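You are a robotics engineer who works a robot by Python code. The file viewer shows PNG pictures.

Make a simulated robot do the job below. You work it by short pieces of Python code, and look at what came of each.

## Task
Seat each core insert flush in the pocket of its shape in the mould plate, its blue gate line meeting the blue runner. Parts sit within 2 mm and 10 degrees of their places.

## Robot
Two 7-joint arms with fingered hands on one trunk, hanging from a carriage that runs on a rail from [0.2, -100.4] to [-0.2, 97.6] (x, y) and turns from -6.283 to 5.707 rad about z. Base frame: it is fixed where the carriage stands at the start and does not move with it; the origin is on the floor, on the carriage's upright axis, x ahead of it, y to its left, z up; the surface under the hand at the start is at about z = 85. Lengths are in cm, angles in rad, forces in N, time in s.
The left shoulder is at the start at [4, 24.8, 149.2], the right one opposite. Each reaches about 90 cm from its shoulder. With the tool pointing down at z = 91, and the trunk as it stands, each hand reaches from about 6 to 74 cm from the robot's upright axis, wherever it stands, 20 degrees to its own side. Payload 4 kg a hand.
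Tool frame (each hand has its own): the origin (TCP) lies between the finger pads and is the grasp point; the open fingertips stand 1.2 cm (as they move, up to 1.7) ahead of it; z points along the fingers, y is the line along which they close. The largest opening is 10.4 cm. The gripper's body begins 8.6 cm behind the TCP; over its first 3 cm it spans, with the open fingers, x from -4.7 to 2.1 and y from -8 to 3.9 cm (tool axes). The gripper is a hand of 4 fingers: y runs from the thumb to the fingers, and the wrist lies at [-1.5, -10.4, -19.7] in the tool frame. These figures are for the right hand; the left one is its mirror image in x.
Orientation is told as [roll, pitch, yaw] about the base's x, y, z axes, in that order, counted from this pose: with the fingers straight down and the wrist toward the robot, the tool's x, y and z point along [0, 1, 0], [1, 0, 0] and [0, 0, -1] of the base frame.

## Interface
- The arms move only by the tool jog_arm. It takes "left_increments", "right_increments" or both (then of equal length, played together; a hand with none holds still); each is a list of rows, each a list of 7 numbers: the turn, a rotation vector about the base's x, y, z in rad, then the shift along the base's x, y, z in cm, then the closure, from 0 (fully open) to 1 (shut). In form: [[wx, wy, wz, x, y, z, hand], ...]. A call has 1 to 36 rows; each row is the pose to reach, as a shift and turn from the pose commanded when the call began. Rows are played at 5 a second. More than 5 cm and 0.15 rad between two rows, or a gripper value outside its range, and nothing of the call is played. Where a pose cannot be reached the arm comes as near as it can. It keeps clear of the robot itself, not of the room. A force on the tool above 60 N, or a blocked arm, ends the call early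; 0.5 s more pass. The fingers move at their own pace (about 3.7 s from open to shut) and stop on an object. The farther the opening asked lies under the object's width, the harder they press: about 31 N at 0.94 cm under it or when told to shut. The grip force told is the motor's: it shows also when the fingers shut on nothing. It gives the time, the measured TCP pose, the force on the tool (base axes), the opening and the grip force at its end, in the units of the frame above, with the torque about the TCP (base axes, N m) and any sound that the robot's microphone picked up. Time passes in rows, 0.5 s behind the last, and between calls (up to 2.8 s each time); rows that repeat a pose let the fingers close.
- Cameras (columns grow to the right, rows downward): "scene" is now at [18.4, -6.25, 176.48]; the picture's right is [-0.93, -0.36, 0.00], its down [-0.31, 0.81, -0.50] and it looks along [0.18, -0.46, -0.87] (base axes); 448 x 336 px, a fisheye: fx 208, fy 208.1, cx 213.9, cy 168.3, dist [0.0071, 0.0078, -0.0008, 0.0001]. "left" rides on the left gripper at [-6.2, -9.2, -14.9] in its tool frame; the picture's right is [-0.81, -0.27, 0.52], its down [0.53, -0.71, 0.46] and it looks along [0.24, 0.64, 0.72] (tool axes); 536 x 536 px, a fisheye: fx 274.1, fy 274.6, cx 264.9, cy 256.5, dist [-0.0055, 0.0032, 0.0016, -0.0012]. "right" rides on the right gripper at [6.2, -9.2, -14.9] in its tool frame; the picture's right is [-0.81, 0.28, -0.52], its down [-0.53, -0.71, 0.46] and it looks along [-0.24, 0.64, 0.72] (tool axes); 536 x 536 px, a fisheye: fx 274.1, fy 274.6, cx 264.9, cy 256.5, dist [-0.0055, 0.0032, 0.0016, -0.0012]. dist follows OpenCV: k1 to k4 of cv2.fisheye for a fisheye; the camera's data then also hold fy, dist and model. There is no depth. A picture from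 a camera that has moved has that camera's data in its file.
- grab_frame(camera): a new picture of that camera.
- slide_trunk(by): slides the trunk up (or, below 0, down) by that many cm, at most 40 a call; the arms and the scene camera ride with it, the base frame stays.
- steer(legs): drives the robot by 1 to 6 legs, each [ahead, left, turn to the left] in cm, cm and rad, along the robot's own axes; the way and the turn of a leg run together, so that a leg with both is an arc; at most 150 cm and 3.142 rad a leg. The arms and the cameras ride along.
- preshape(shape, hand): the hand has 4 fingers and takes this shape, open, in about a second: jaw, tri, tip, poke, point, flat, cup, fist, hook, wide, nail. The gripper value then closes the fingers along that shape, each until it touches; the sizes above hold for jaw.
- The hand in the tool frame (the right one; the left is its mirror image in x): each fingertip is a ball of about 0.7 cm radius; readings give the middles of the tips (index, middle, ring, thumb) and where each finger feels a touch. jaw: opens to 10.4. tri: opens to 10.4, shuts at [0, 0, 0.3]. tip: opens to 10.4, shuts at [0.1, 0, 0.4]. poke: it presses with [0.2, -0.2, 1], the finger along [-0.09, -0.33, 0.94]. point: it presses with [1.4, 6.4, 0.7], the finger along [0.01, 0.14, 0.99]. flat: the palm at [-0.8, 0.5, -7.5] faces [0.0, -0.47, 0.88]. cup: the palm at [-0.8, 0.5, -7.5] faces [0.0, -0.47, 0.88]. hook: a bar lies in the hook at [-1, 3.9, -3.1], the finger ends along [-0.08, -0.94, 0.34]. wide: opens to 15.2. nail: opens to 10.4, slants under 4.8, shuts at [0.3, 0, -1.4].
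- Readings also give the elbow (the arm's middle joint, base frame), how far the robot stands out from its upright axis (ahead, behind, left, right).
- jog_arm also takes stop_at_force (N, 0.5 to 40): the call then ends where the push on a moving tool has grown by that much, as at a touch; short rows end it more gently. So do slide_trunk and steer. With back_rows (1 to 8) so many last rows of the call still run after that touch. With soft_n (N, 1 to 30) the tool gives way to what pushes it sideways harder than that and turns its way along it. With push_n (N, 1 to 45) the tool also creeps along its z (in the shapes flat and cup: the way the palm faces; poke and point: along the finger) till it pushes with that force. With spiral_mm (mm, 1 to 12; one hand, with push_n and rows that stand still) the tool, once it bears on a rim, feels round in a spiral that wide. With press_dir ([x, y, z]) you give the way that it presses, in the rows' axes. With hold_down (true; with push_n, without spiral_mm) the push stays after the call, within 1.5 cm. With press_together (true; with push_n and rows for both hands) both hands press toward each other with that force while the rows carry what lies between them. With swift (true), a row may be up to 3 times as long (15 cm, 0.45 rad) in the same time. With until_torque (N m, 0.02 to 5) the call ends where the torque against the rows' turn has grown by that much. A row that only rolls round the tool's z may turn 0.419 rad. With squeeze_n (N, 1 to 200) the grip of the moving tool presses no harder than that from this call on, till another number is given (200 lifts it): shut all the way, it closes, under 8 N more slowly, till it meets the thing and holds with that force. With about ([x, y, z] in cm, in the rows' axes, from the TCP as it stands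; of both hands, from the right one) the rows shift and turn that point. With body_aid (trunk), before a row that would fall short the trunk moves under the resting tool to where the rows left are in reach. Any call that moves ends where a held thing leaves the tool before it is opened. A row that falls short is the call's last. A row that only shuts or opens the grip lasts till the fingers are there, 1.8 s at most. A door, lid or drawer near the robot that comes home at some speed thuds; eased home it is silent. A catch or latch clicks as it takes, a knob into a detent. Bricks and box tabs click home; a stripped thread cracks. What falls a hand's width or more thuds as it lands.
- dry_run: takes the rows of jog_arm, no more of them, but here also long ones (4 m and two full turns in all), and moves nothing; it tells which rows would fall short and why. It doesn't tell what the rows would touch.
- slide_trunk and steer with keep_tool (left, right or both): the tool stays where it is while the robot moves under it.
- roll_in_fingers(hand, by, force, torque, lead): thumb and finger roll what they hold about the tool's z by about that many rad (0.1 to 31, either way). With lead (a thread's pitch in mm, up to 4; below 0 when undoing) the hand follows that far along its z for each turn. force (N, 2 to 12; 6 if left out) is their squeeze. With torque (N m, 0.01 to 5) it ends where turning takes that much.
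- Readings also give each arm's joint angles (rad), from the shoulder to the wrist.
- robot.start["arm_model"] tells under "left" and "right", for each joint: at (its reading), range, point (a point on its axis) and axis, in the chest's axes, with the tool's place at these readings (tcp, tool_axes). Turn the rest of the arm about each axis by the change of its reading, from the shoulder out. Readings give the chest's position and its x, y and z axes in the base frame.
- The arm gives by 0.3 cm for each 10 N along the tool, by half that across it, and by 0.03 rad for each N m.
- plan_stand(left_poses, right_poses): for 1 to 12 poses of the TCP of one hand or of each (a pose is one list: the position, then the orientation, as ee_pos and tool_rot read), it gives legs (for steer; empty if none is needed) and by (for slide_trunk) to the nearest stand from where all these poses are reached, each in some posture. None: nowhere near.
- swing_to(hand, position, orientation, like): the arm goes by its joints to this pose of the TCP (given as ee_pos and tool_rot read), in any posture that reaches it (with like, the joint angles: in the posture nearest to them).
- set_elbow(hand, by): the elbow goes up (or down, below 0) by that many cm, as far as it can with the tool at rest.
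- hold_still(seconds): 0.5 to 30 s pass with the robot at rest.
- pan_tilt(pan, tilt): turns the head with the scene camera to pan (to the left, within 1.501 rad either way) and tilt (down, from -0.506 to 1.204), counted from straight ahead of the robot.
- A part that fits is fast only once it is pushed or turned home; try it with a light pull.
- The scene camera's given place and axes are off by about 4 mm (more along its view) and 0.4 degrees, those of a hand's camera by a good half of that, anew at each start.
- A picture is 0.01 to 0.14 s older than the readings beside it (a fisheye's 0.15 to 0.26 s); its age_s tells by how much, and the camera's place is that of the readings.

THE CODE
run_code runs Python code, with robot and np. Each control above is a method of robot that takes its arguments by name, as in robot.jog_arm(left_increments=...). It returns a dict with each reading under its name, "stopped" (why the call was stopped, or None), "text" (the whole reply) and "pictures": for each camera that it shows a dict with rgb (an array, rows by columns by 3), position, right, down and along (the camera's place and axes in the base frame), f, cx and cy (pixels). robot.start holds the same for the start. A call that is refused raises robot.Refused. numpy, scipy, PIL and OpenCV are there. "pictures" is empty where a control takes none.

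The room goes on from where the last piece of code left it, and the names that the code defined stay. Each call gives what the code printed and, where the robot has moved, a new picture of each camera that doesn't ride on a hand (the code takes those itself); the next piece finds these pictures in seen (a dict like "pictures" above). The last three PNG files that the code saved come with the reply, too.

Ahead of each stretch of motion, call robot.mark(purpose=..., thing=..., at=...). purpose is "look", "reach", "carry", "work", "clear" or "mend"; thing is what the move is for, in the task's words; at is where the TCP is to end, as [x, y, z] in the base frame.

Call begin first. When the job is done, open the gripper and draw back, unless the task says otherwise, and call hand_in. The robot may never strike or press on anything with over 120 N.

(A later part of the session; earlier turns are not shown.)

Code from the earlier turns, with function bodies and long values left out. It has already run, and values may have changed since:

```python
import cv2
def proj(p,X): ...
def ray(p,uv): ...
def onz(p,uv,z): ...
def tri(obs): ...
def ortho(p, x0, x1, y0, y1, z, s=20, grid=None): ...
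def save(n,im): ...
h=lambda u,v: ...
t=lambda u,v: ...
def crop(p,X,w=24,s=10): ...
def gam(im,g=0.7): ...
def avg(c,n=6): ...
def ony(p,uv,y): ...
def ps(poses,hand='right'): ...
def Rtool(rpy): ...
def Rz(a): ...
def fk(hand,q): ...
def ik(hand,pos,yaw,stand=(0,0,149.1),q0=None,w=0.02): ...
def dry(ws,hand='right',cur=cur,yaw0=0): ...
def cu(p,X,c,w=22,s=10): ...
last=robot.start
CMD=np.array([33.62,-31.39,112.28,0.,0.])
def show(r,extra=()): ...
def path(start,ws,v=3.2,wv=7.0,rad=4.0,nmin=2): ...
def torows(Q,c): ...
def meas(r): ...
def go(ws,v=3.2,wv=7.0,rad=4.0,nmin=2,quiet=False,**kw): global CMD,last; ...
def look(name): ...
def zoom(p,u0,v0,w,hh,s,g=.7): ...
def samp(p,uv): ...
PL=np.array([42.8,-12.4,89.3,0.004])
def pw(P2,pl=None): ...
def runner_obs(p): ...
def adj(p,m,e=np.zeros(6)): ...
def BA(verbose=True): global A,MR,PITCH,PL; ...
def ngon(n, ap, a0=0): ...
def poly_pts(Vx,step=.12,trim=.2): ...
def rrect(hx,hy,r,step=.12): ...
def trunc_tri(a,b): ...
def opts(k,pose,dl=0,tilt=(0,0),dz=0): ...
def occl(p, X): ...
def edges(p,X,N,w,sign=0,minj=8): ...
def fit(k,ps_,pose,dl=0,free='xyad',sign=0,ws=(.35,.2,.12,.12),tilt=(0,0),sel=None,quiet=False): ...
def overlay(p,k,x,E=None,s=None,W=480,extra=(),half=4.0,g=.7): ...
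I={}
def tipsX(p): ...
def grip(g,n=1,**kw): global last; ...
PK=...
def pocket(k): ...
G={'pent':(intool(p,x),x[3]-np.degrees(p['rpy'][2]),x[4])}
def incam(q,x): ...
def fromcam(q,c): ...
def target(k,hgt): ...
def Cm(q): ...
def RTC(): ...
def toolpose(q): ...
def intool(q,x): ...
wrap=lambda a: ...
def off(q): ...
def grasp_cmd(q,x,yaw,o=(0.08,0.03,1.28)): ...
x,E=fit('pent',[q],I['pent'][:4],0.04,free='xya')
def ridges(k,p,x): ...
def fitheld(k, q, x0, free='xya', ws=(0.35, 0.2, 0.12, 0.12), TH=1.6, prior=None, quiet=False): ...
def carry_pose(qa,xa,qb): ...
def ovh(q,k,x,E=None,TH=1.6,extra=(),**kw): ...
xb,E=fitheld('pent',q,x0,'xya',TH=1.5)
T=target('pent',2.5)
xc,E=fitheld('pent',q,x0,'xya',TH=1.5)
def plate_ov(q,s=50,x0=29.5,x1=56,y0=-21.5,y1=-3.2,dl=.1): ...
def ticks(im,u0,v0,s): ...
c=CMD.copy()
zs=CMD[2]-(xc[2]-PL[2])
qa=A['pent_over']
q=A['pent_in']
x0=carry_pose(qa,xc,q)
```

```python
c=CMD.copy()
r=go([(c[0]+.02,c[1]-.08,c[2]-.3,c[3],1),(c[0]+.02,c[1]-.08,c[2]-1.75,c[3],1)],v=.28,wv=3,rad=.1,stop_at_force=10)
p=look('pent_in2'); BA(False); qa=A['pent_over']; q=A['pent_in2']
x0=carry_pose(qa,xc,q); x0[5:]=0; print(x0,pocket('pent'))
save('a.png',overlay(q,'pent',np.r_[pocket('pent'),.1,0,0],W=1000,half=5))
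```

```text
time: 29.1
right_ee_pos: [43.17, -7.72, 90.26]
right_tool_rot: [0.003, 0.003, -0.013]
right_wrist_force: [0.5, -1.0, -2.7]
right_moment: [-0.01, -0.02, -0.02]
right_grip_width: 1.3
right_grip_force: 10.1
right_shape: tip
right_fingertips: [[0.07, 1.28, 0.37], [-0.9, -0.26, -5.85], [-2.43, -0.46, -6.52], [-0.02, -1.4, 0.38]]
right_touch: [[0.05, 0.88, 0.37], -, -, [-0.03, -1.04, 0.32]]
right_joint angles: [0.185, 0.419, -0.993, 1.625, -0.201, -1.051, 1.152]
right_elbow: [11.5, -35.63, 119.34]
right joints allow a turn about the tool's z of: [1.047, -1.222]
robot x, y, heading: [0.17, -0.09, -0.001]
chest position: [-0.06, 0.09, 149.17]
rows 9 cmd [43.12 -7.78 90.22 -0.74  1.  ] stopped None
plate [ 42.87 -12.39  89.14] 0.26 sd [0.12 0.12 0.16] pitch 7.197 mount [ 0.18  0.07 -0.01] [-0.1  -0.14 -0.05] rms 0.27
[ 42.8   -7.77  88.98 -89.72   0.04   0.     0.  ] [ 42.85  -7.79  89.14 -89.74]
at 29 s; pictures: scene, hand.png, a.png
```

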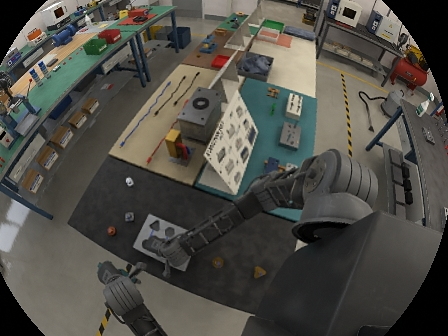

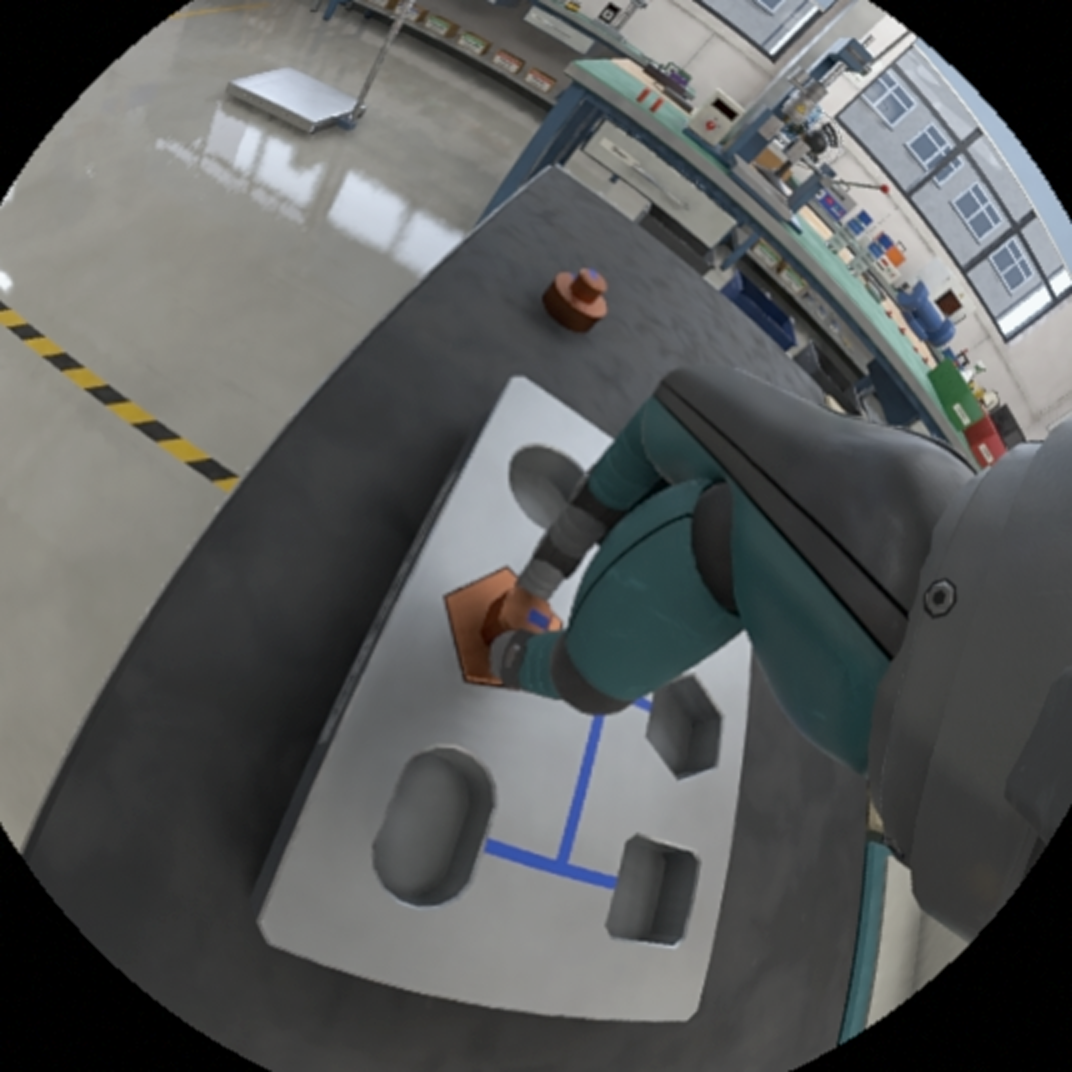

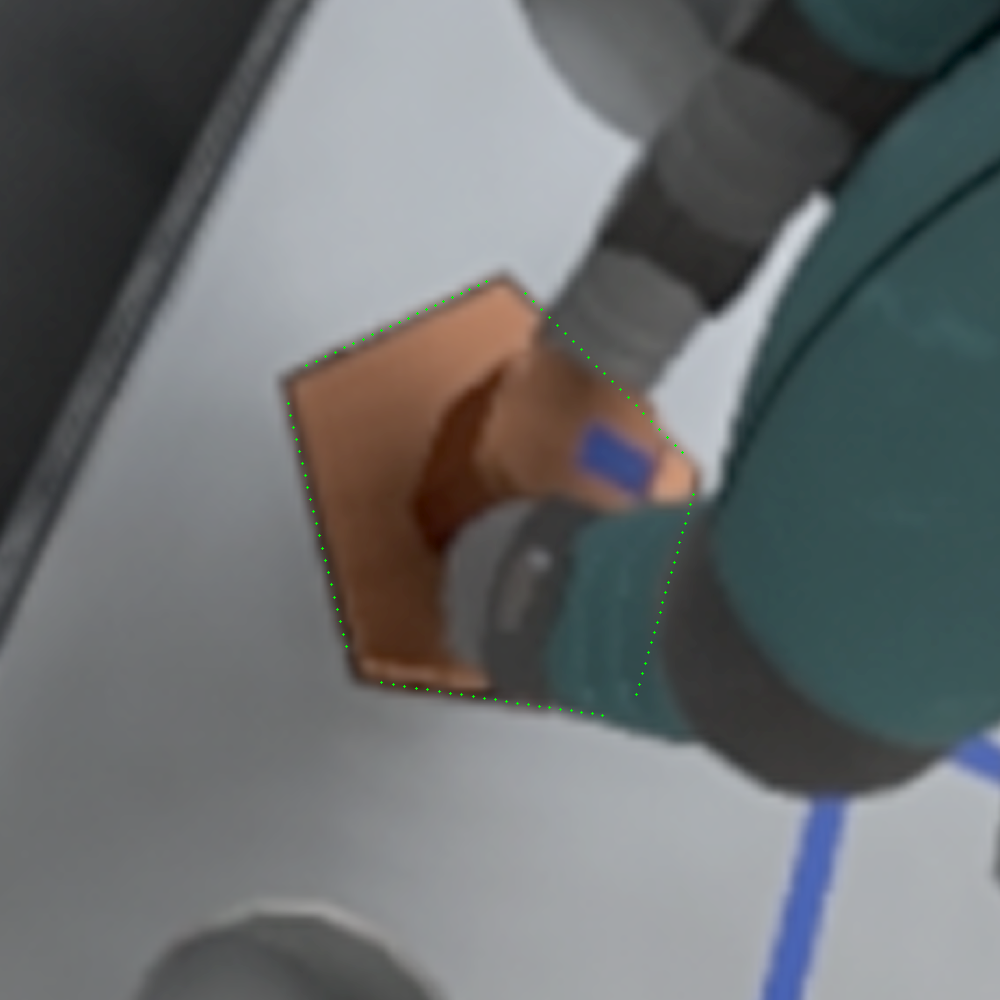

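```python
robot.mark(purpose='work',thing='pentagon core insert',at=[43.1,-7.75,90.0])
c=CMD.copy()
r=go([(c[0],c[1],c[2]-.5,c[3],1)],v=.25,stop_at_force=7)
p=look('pent_in3'); BA(False); qa=A['pent_over']; q=A['pent_in3']
x0=carry_pose(qa,xc,q); x0[5:]=0; print(x0,pocket('pent'))
save('a.png',overlay(q,'pent',np.r_[pocket('pent'),.1,0,0],W=1000,half=5))
```

```text
time: 30.6
right_ee_pos: [43.31, -7.76, 90.13]
right_tool_rot: [0.003, 0.003, -0.013]
right_wrist_force: [-0.1, -0.5, 0.1]
right_moment: [0.0, -0.05, 0.02]
right_grip_width: 1.36
right_grip_force: 10.1
right_shape: tip
right_fingertips: [[0.13, 1.16, 0.42], [-0.9, -0.26, -5.85], [-2.43, -0.46, -6.52], [-0.1, -1.55, 0.32]]
right_touch: [[0.12, 0.8, 0.37], -, -, [-0.05, -1.05, 0.29]]
right_joint angles: [0.185, 0.417, -0.99, 1.621, -0.202, -1.047, 1.15]
right_elbow: [11.23, -35.39, 119.07]
right joints allow a turn about the tool's z of: [1.047, -1.222]
robot x, y, heading: [0.17, -0.09, -0.001]
chest position: [-0.06, 0.09, 149.16]
stopped in row 5 (right hand): the force on the tool changed by as much as was asked; the commanded pose now lies on the row's line, as far along as the tool got
rows 5 cmd [43.31 -7.76 90.13 -0.74  1.  ] stopped stopped in row 5 (right hand): the force on the tool changed by as much as was asked; the commanded pose now lies on the row's line, as far along as the tool got
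plate [ 42.86 -12.39  89.17] 0.27 sd [0.12 0.12 0.16] pitch 7.191 mount [ 0.16  0.05 -0.  ] [-0.08 -0.14 -0.04] rms 0.28
[ 42.82  -7.76  88.91 -89.62   0.04   0.     0.  ] [ 42.84  -7.79  89.17 -89.73]
at 31 s; pictures: scene, hand.png, a.png
```

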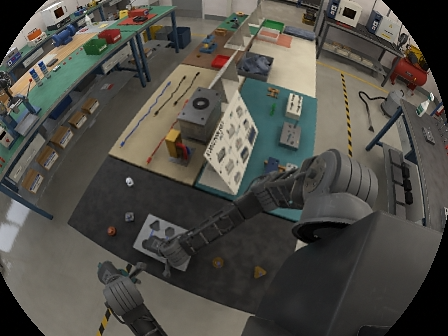

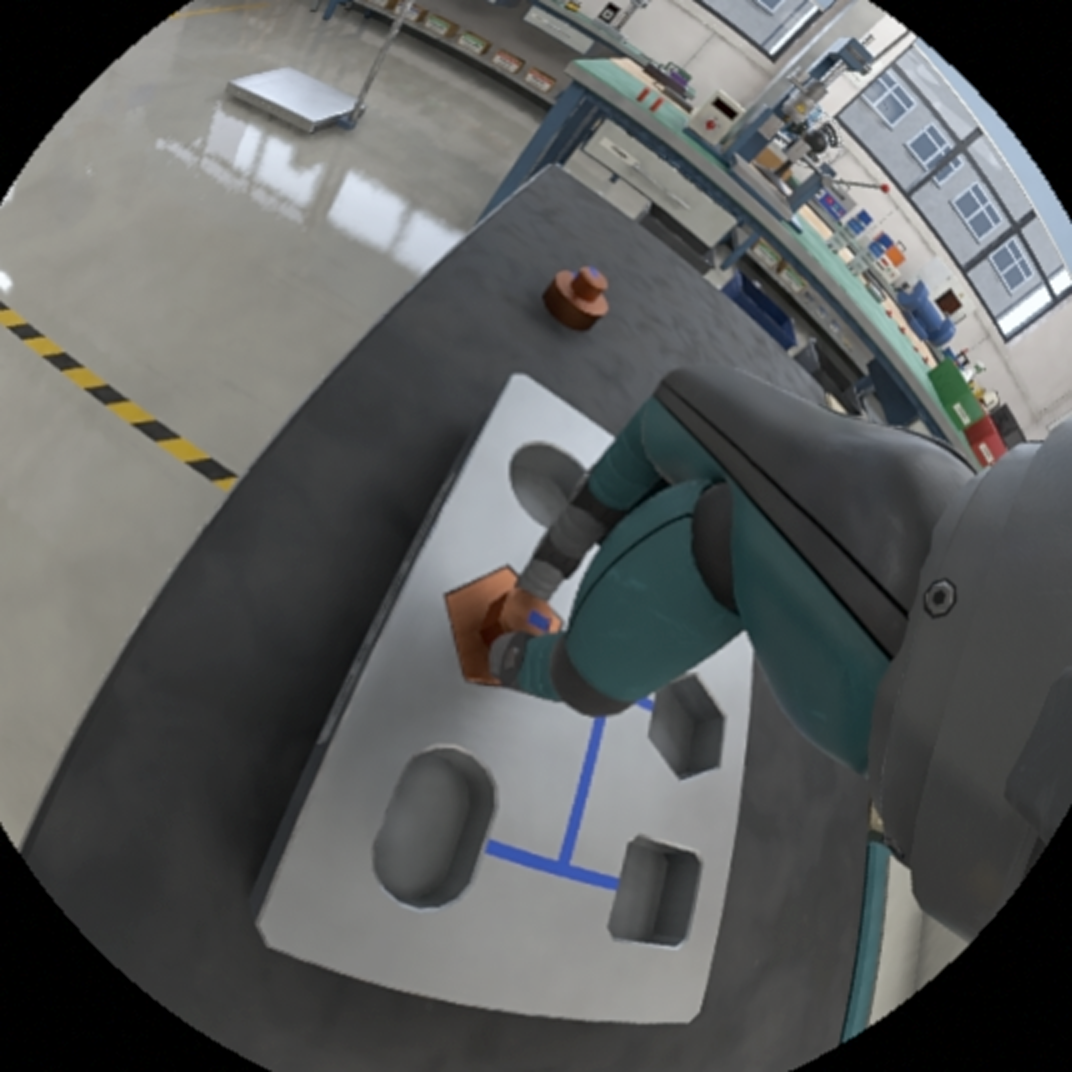

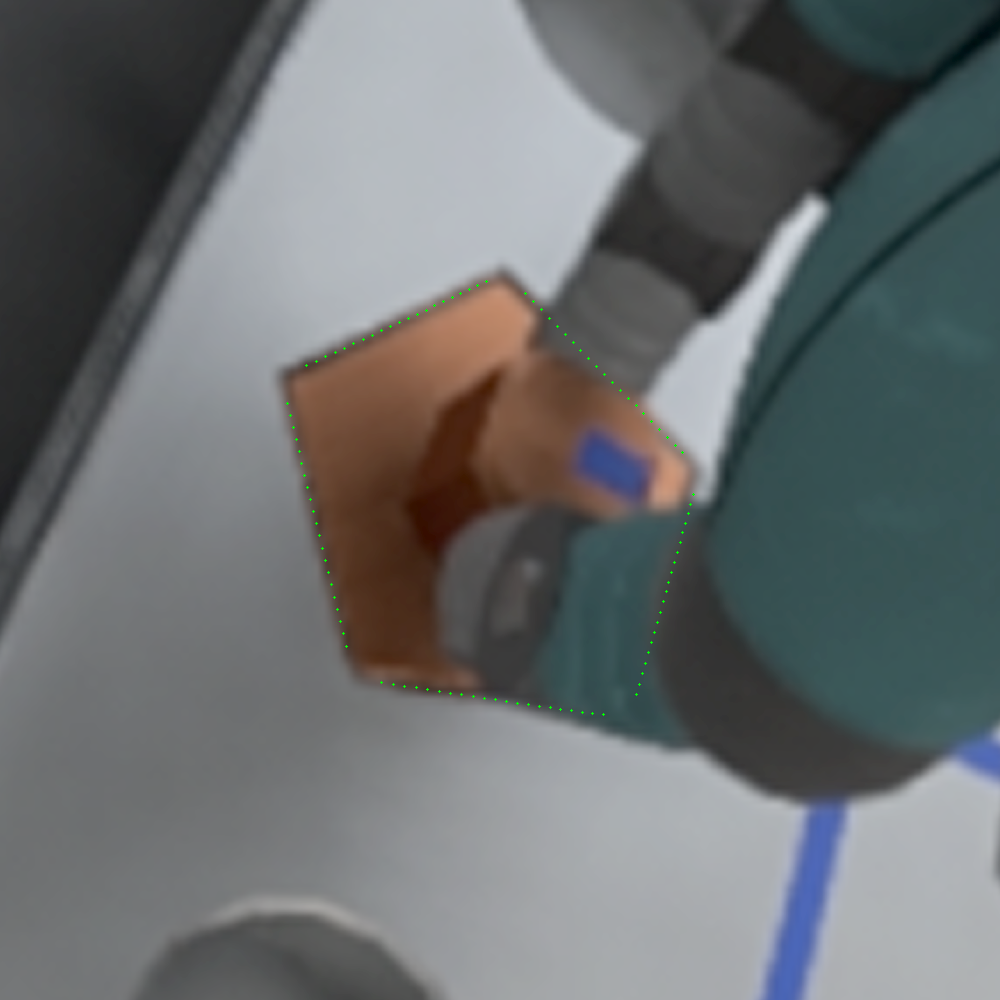

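```python
CMD[:2]=[43.14,-7.77]
xs,E=fitheld('pent',q,np.r_[pocket('pent'),0.0,0,0],'xya',TH=0.001); print('seated in tool',intool(q,pocket('pent')))
def go(ws,v=3.2,wv=7.0,rad=4.0,nmin=2,quiet=False,**kw):
    global CMD,last
    Q=path(CMD,ws,v,wv,rad,nmin)
    assert len(Q)<=36,len(Q)
    rows=torows(Q,CMD)
    tx=robot.dry_run(right_increments=rows)['text']
    assert tx.startswith('every row'),tx
    r=robot.jog_arm(right_increments=rows,**kw); last=r
    CMD=Q[-1].copy()
    if r['stopped']:
        m=meas(r)
        if "row's line" in r['stopped']:
            j=np.argmin(np.linalg.norm(Q[:,:3]-m[:3],axis=1)); CMD[:4]=Q[j,:4]; CMD[2]=m[2]
        else: CMD[:4]=m
    if not quiet:
        for ln in r['text'].split('\n'):
            if not ln.startswith(('left_','chest axes','stands out','head pan','trunk travel','right joints allow','right_shape','robot x','stopped')): print(ln)
    print('rows',len(Q),'cmd',CMD,'stopped',r['stopped'])
    return r
def release(name,g,up=2.4):
    global last
    robot.mark(purpose='clear',thing=name,at=[float(CMD[0]),float(CMD[1]),float(CMD[2])])
    r=robot.jog_arm(right_increments=[[0,0,0,0,0,0,g]]); last=r; CMD[4]=g
    print('released',r['right_grip_width'],r.get('right_touch'),r['right_fingertips'],r['stopped'])
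release('pentagon core insert',0.62)
robot.mark(purpose='reach',thing='hexagon core insert',at=[19.2,-12.9,88.7])
r=go([(*CMD[:2],95,CMD[3],.6),(19.25,-12.9,95,11.6,.57),(19.25,-12.9,91.5,11.6,.57)],rad=2.5,v=3)
p=look('hex_h'); BA(False); q=A['hex_h']
x,E=fit('hex',[q],[*I['hex'][:2],87.55,I['hex'][3]],0.08,free='xyad',ws=(.45,.3,.2,.12,.12)); print(intool(q,x),off(q),toolpose(q)[2])
save('a.png',np.hstack([overlay(q,'hex',x,E[0],W=700,extra=[tipsX(p)],half=4.5),overlay(q,'pent',np.r_[pocket('pent'),.1,0,0],W=700)]))
```

```text
pent held [ 42.85  -7.59  89.17 -89.66] dl 0.000 tilt [0. 0.] n 47 26 mad 0.13
seated in tool [ 0.03 -0.07  1.06]
released 4.01 None [[0.02, 2.7, 0.38], [-0.91, -0.39, -4.76], [-2.46, -0.69, -5.63], [0.05, -2.78, 0.34]] None
time: 35.0
right_ee_pos: [19.12, -12.86, 91.51]
right_tool_rot: [0.001, 0.001, 0.204]
right_wrist_force: [0.2, -1.2, -0.7]
right_moment: [0.02, 0.04, -0.01]
right_grip_width: 4.37
right_grip_force: 0.1
right_fingertips: [[0.03, 2.89, 0.4], [-0.83, -0.44, -4.69], [-2.5, -0.71, -5.53], [0.01, -2.98, 0.27]]
right_joint angles: [-0.272, 0.827, -1.121, 2.096, -0.597, -0.993, 1.351]
right_elbow: [-1.15, -46.72, 125.72]
chest position: [-0.05, 0.1, 149.18]
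rows 14 cmd [ 19.25 -12.9   91.5   11.6    0.57] stopped None
plate [ 42.86 -12.48  89.15] 0.21 sd [0.1  0.1  0.16] pitch 7.195 mount [0.23 0.07 0.02] [-0.13 -0.11 -0.01] rms 0.28
hex pose [ 19.13 -13.01  87.55 131.48] dl 0.083 tilt [0. 0.] n 80 mad 0.19
[0.05 0.05 4.07] [ 0.16  0.16 -0.12  0.02] [-0.06  0.08 11.58]
at 35 s; pictures: scene, hand.png, a.png
```

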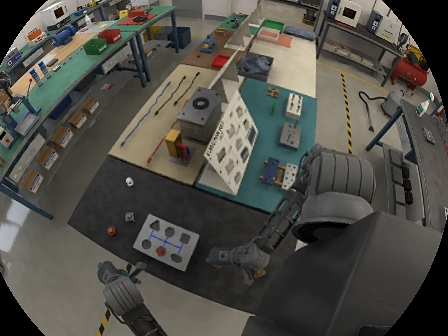

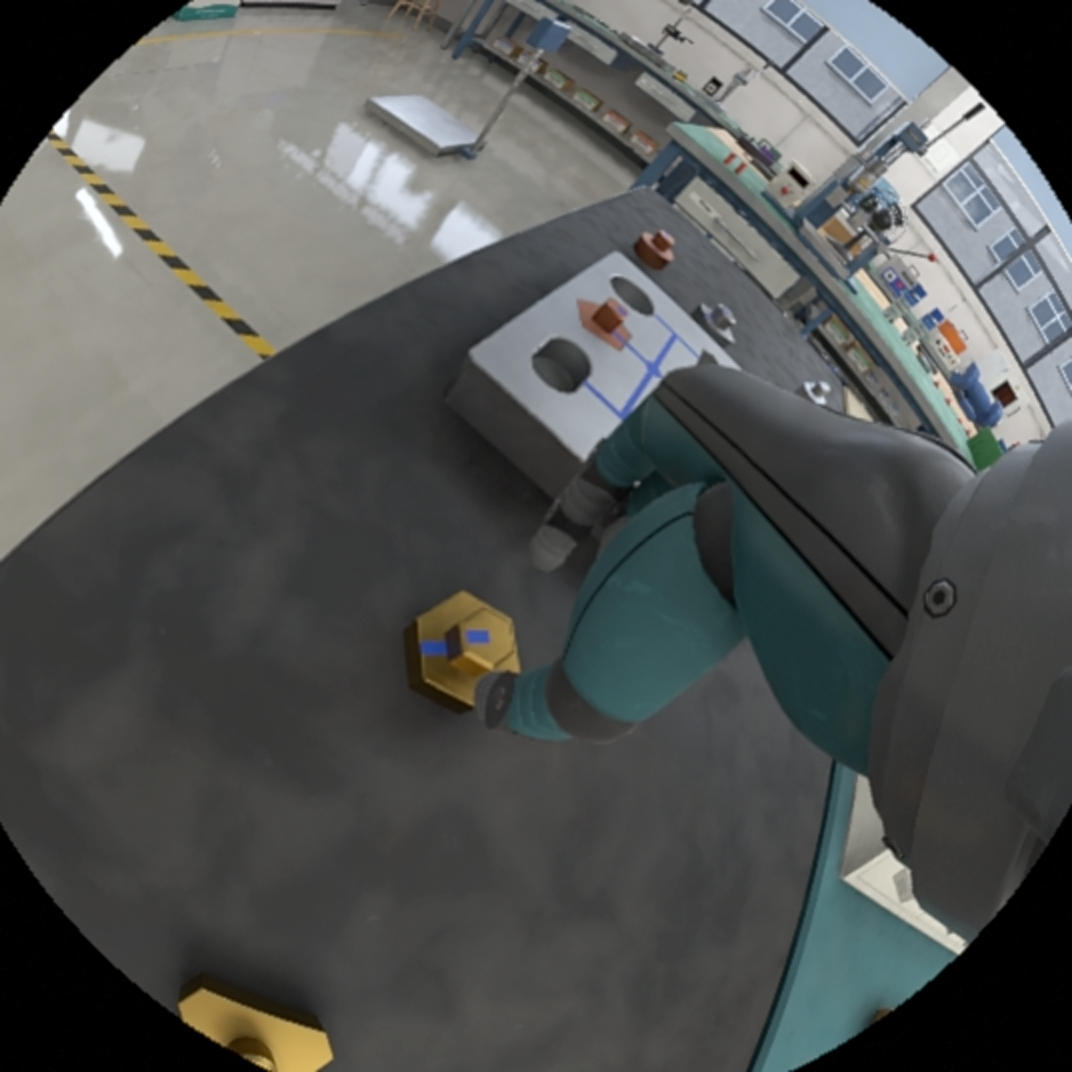

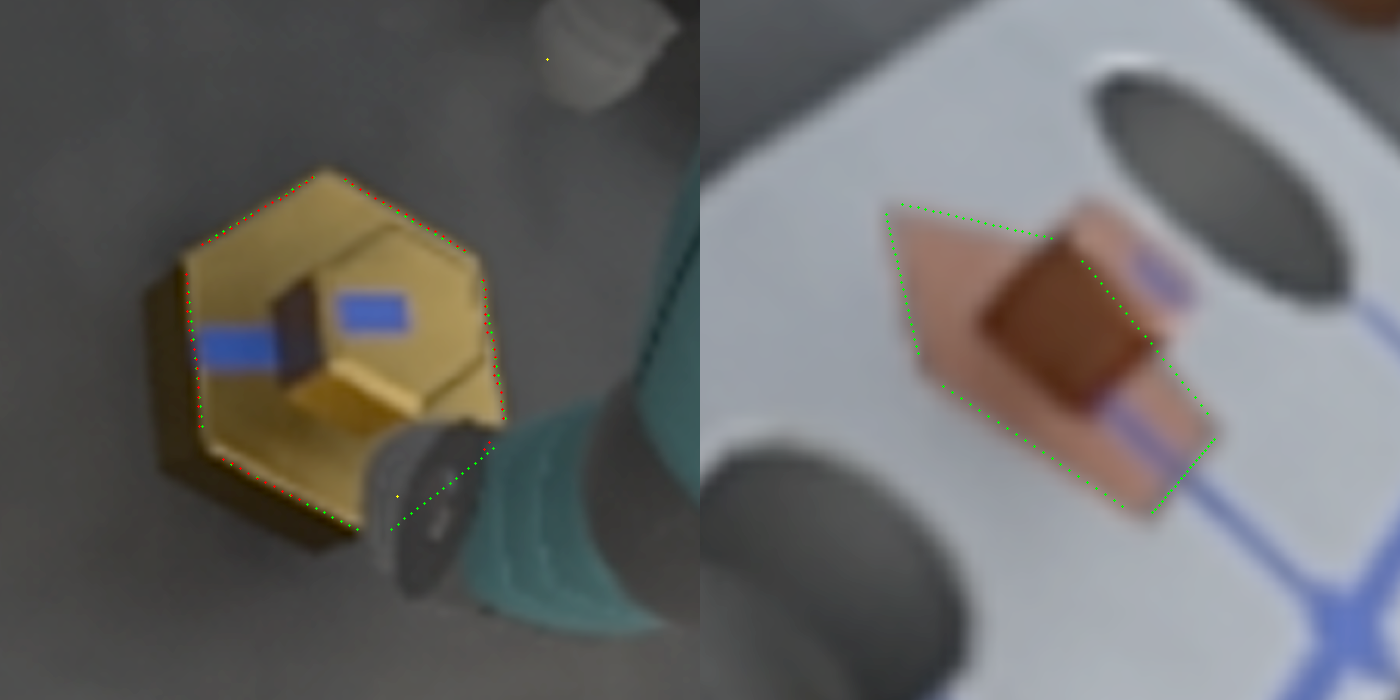

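```python
OG=(0.04,-0.07,1.15)
ZT=lambda: PL[2]-1.57
x,E=fit('hex',[q],[*x[:2],ZT(),x[3]],0.08,free='xyad'); I['hex']=x
c=grasp_cmd(q,x,wrap(x[3]-120),OG); print(c)
r=go([(*c,0.68)],v=1.2,quiet=True); print(last['right_wrist_force'],last['right_fingertips'])
p=look('hex_pre'); BA(False); q=A['hex_pre']
x,E=fit('hex',[q],I['hex'][:4],I['hex'][4],free='xya'); o=intool(q,x); print(o)
assert abs(o[0]-OG[0])<.25 and abs(o[1]-OG[1])<.3
r=grip(1.0,1,squeeze_n=10)
p=look('hex_grip'); BA(False); q=A['hex_grip']
xg,E=fit('hex',[q],x[:4],x[4],free='xya'); print(intool(q,xg))
save('a.png',ovh(q,'hex',xg,E[0],W=800,half=4.5))
```

```text
hex pose [ 19.11 -13.    87.58 131.53] dl 0.080 tilt [0. 0.] n 80 mad 0.15
[ 19.35 -12.87  88.61  11.55]
rows 6 cmd [ 19.35 -12.87  88.61  11.55   0.68] stopped None
[0.2, 0.3, 0.8] [[0.17, 2.3, 0.3], [-0.83, -0.44, -4.69], [-2.5, -0.71, -5.53], [0.01, -2.49, 0.25]]
plate [ 42.89 -12.52  89.13] 0.2 sd [0.09 0.1  0.16] pitch 7.2 mount [0.27 0.06 0.04] [-0.15 -0.1  -0.  ] rms 0.28
hex pose [ 19.08 -13.05  87.58 130.77] dl 0.080 tilt [0. 0.] n 67 mad 0.25
[ 0.03 -0.12  1.07]
time: 38.0
right_ee_pos: [19.41, -12.76, 88.45]
right_tool_rot: [0.001, 0.003, 0.202]
right_wrist_force: [0.9, -0.7, 0.3]
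right_mean force: [0.33, -0.08, 0.27]
right_moment: [-0.02, -0.01, -0.04]
right_grip_width: 1.61
right_grip_force: 10.0
right_shape: tip
right_fingertips: [[-0.01, 1.39, 0.45], [-0.74, -0.37, -5.14], [-2.51, -0.66, -6.02], [0.03, -1.73, 0.29]]
right_touch: [[-0.02, 0.91, 0.44], -, -, [-0.05, -1.19, 0.3]]
right_joint angles: [-0.248, 0.789, -1.136, 1.991, -0.621, -0.942, 1.393]
right_elbow: [-0.81, -45.89, 124.57]
right joints allow a turn about the tool's z of: [2.269, -1.571]
robot x, y, heading: [0.17, -0.09, -0.001]
chest position: [-0.05, 0.09, 149.14]
plate [ 42.88 -12.51  89.13] 0.2 sd [0.08 0.09 0.16] pitch 7.2 mount [0.26 0.07 0.03] [-0.14 -0.09 -0.01] rms 0.28
hex pose [ 18.96 -13.07  87.58 131.34] dl 0.080 tilt [0. 0.] n 52 mad 0.14
[ 0.04 -0.2   1.01]
at 38 s; pictures: scene, hand.png, a.png
```

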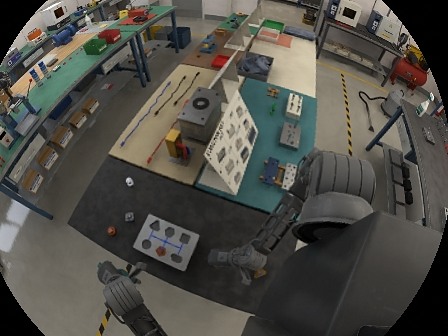

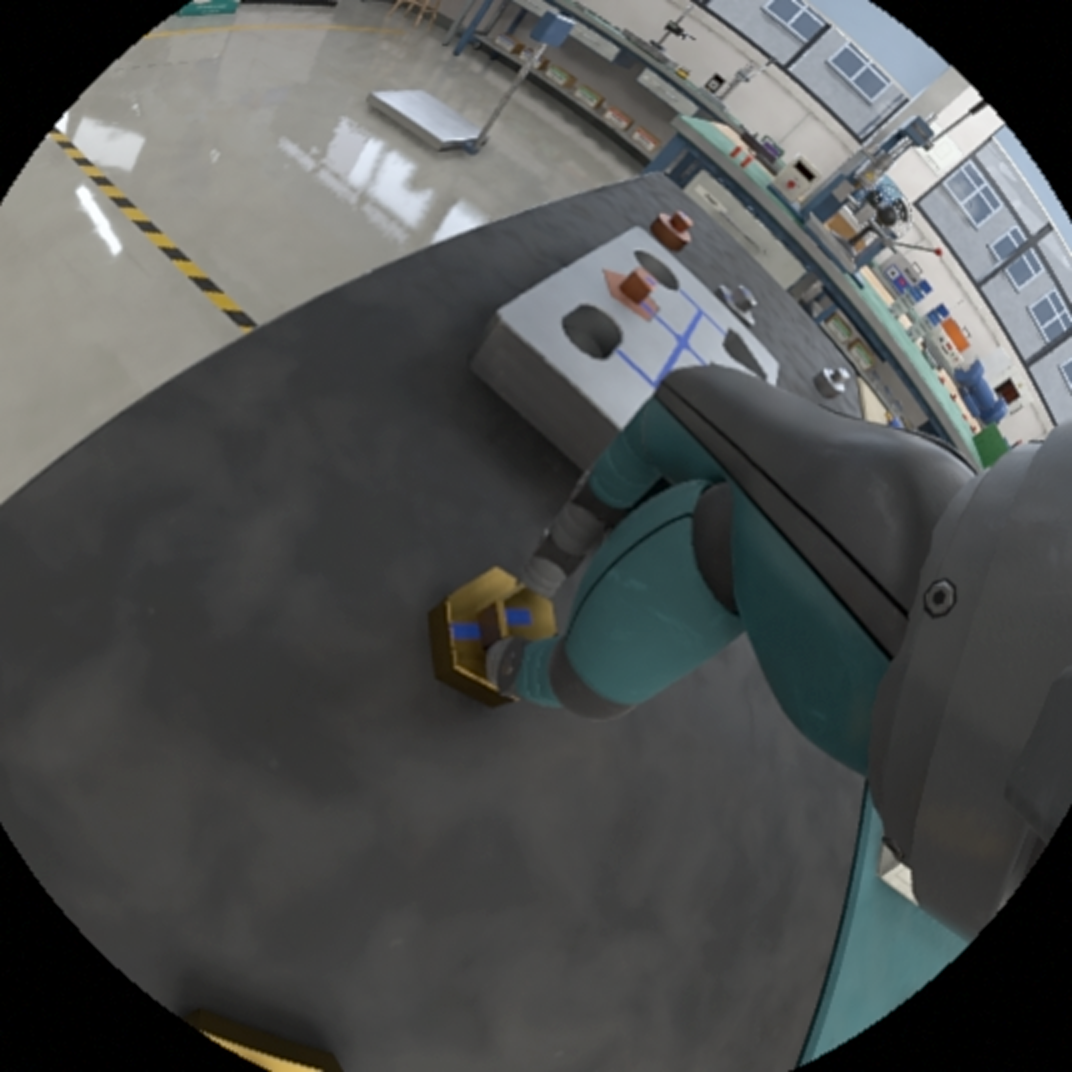

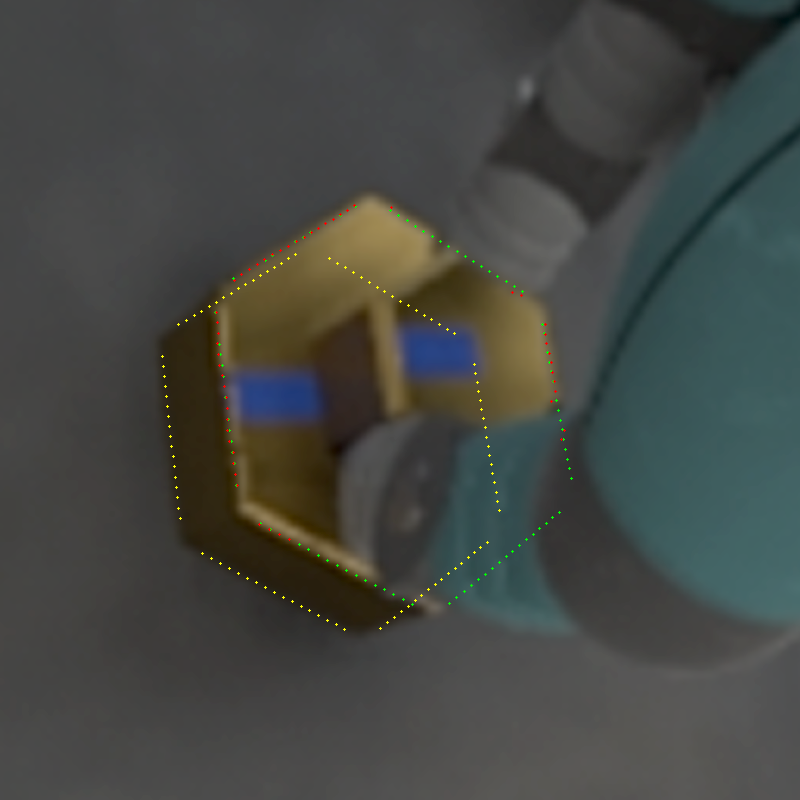

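```python
def setG(k,q,x,sag=0.06):
    o=intool(q,x); o[2]+=sag
    G[k]=(o,wrap(x[3]-toolpose(q)[2][2]),x[4]); print('G',G[k])
def heldpred(k,q):
    tp,Rt,rpy=toolpose(q); return np.r_[tp+Rt@G[k][0],rpy[2]+G[k][1],G[k][2],0,0]
def over(k,name):
    global p,q,xc
    p=look(name); BA(False); q=A[name]
    x0=heldpred(k,q); print('pred',x0[:4],'pocket',pocket(k),'tool',toolpose(q)[2],'runner pts',len(p['ro']))
    xt,E=fitheld(k,q,x0,'xyapq',TH=1.6)
    xc,E=fitheld(k,q,x0,'xya',TH=1.6)
    print('correction',pocket(k)-xc[:4])
    save('a.png',ovh(q,k,xc,E,W=900,extra=[opts(k,pocket(k),0.14)[0]],half=4.5))
    save('b.png',plate_ov(q,dl=.14))
setG('hex',q,xg)
OFF=off(A['pent_in2']); print(OFF)
T=target('hex',2.5); T[:4]+=OFF; print(T)
robot.mark(purpose='carry',thing='hexagon core insert',at=list(map(float,target('hex',0)[:3])))
r=go([(*CMD[:2],95,CMD[3],1),(*T[:2],95,T[3],1),T],v=2.3,wv=7,rad=2.2)
over('hex','hex_over')
```

```text
G (array([ 0.04, -0.2 ,  1.07]), np.float64(119.72837639318902), np.float64(0.08049945803094563))
[ 0.2   0.13 -0.1  -0.06]
[ 43.25 -17.12  92.61 -29.59   1.  ]
time: 41.8
right_ee_pos: [43.22, -17.16, 92.56]
right_tool_rot: [0.001, 0.002, -0.518]
right_wrist_force: [-0.2, -0.6, -3.4]
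right_moment: [0.02, -0.01, 0.02]
right_grip_width: 1.5
right_grip_force: 9.7
right_fingertips: [[-0.01, 1.39, 0.45], [-0.8, -0.19, -5.85], [-2.52, -0.5, -6.48], [0.12, -1.72, 0.22]]
right_touch: [[-0.01, 0.85, 0.46], -, -, [0.09, -1.2, 0.25]]
right_joint angles: [0.08, 0.461, -0.81, 1.733, -0.269, -1.325, 1.44]
right_elbow: [8.63, -37.54, 119.19]
chest position: [-0.06, 0.09, 149.17]
rows 17 cmd [ 43.25 -17.12  92.61 -29.59   1.  ] stopped None
plate [ 42.85 -12.5   89.15] 0.2 sd [0.08 0.08 0.16] pitch 7.19 mount [0.25 0.05 0.  ] [-0.15 -0.1  -0.01] rms 0.28
pred [ 42.86 -17.04  91.74  90.05] pocket [ 42.86 -17.1   89.15  90.2 ] tool [  0.05  -0.03 -29.68] runner pts 85
hex held [ 42.86 -16.99  91.74  89.86] dl 0.080 tilt [ 1.61 -1.5 ] n 37 23 mad 0.14
hex held [ 42.87 -17.    91.74  89.2 ] dl 0.080 tilt [0. 0.] n 36 24 mad 0.14
correction [-0.01 -0.1  -2.59  1.  ]
at 42 s; pictures: scene, hand.png, a.png, b.png
```

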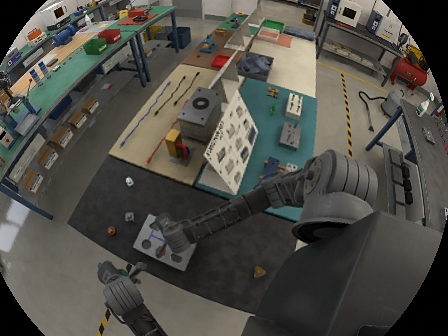

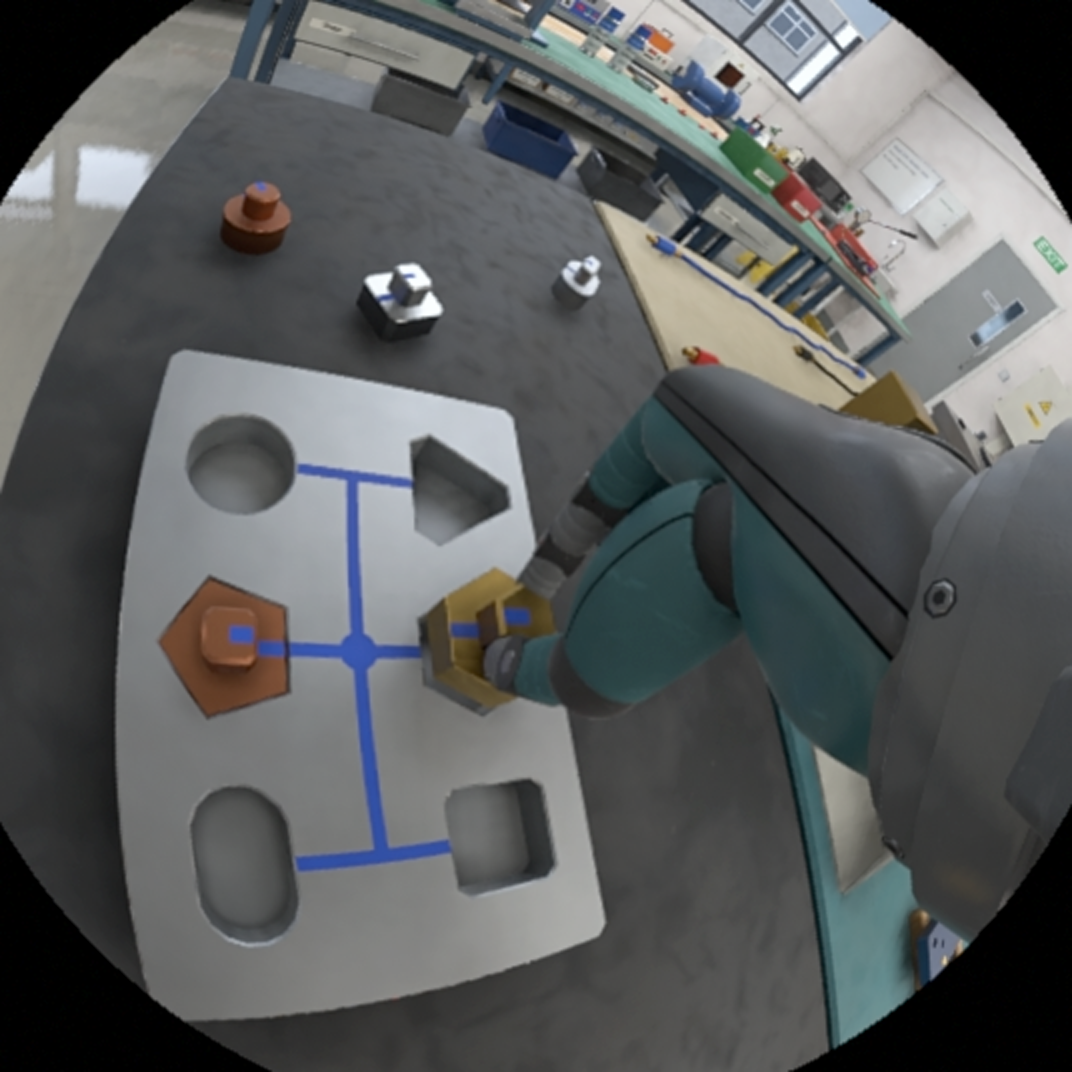

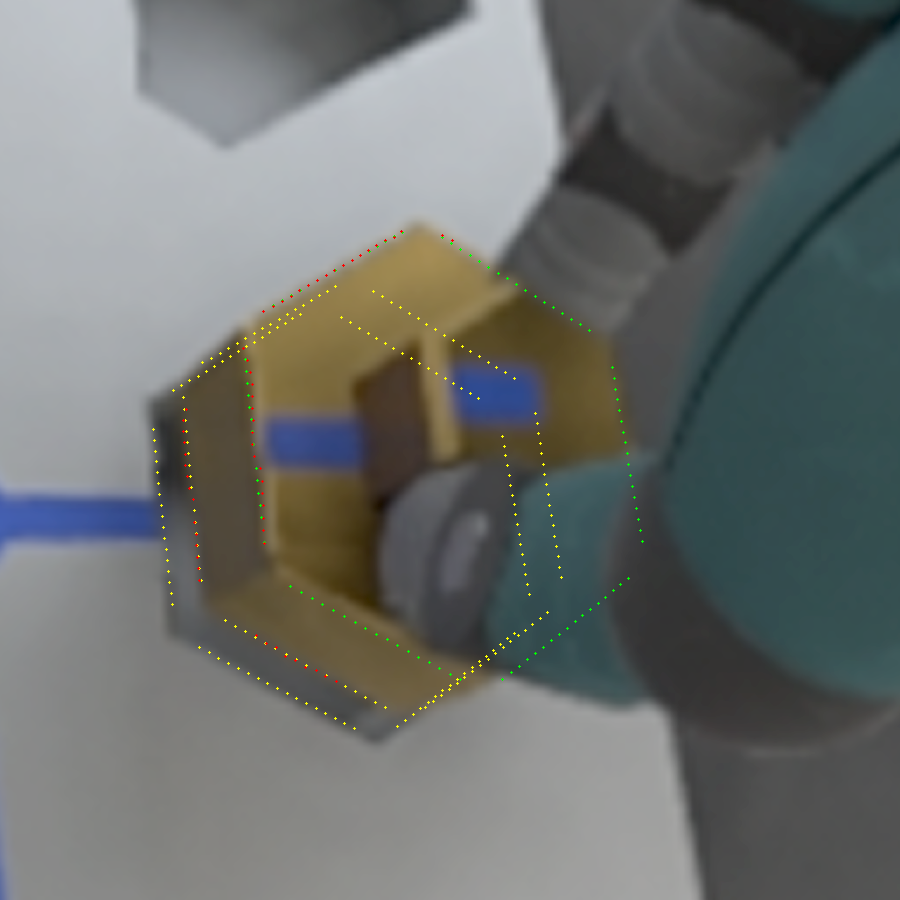

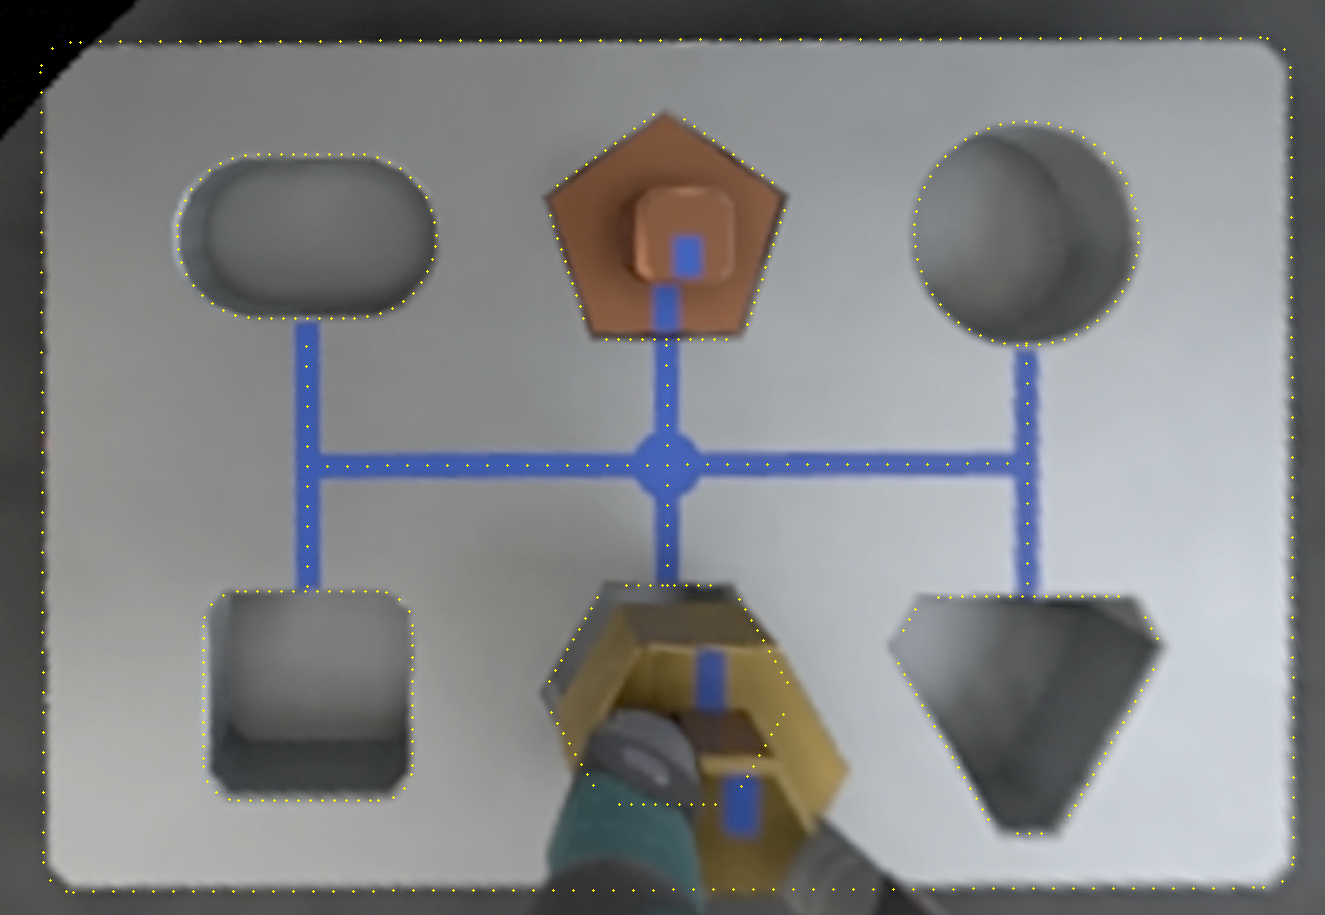

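```python
def seat(k,corr,name,F=9):
    global p,q
    c=CMD.copy(); c[0]+=corr[0]; c[1]+=corr[1]; c[3]+=corr[2]
    zs=CMD[2]-(xc[2]-PL[2]); print('seat z',zs)
    r=go([(c[0],c[1],CMD[2]-.4,c[3],1),(c[0],c[1],zs-.35,c[3],1)],v=.27,wv=3,rad=.1,stop_at_force=F)
    p=look(name); BA(False); q=A[name]
    print('pred',heldpred(k,q)[:4],'pocket',pocket(k),'pocket in tool',intool(q,pocket(k)))
    save('a.png',overlay(q,k,np.r_[pocket(k),.14,0,0],W=900,half=4.5))
seat('hex',(-.03,-.07,.6),'hex_in')
```

```text
seat z 90.0222241744487
time: 45.1
right_ee_pos: [43.1, -17.01, 90.16]
right_tool_rot: [0.001, 0.001, -0.51]
right_wrist_force: [-0.4, -0.1, -0.1]
right_moment: [0.03, -0.01, -0.01]
right_grip_width: 1.67
right_grip_force: 9.4
right_fingertips: [[0.03, 1.34, 0.42], [-0.8, -0.19, -5.85], [-2.53, -0.38, -6.49], [-0.01, -1.82, 0.28]]
right_touch: [[-0.05, 0.87, 0.45], -, -, [0.05, -1.3, 0.32]]
right_joint angles: [0.079, 0.44, -0.819, 1.655, -0.293, -1.258, 1.459]
right_elbow: [8.43, -36.57, 119.03]
chest position: [-0.06, 0.09, 149.16]
rows 14 cmd [ 43.22 -17.19  90.16 -28.99   1.  ] stopped stopped in row 14 (right hand): the force on the tool changed by as much as was asked; the commanded pose now lies on the row's line, as far along as the tool got
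plate [ 42.82 -12.47  89.16] 0.24 sd [0.07 0.08 0.16] pitch 7.191 mount [0.22 0.07 0.  ] [-0.12 -0.12 -0.02] rms 0.27
pred [ 42.81 -17.02  89.11  90.57] pocket [ 42.84 -17.07  89.16  90.24] pocket in tool [ 0.01 -0.15  1.03]
at 45 s; pictures: scene, hand.png, a.png
```

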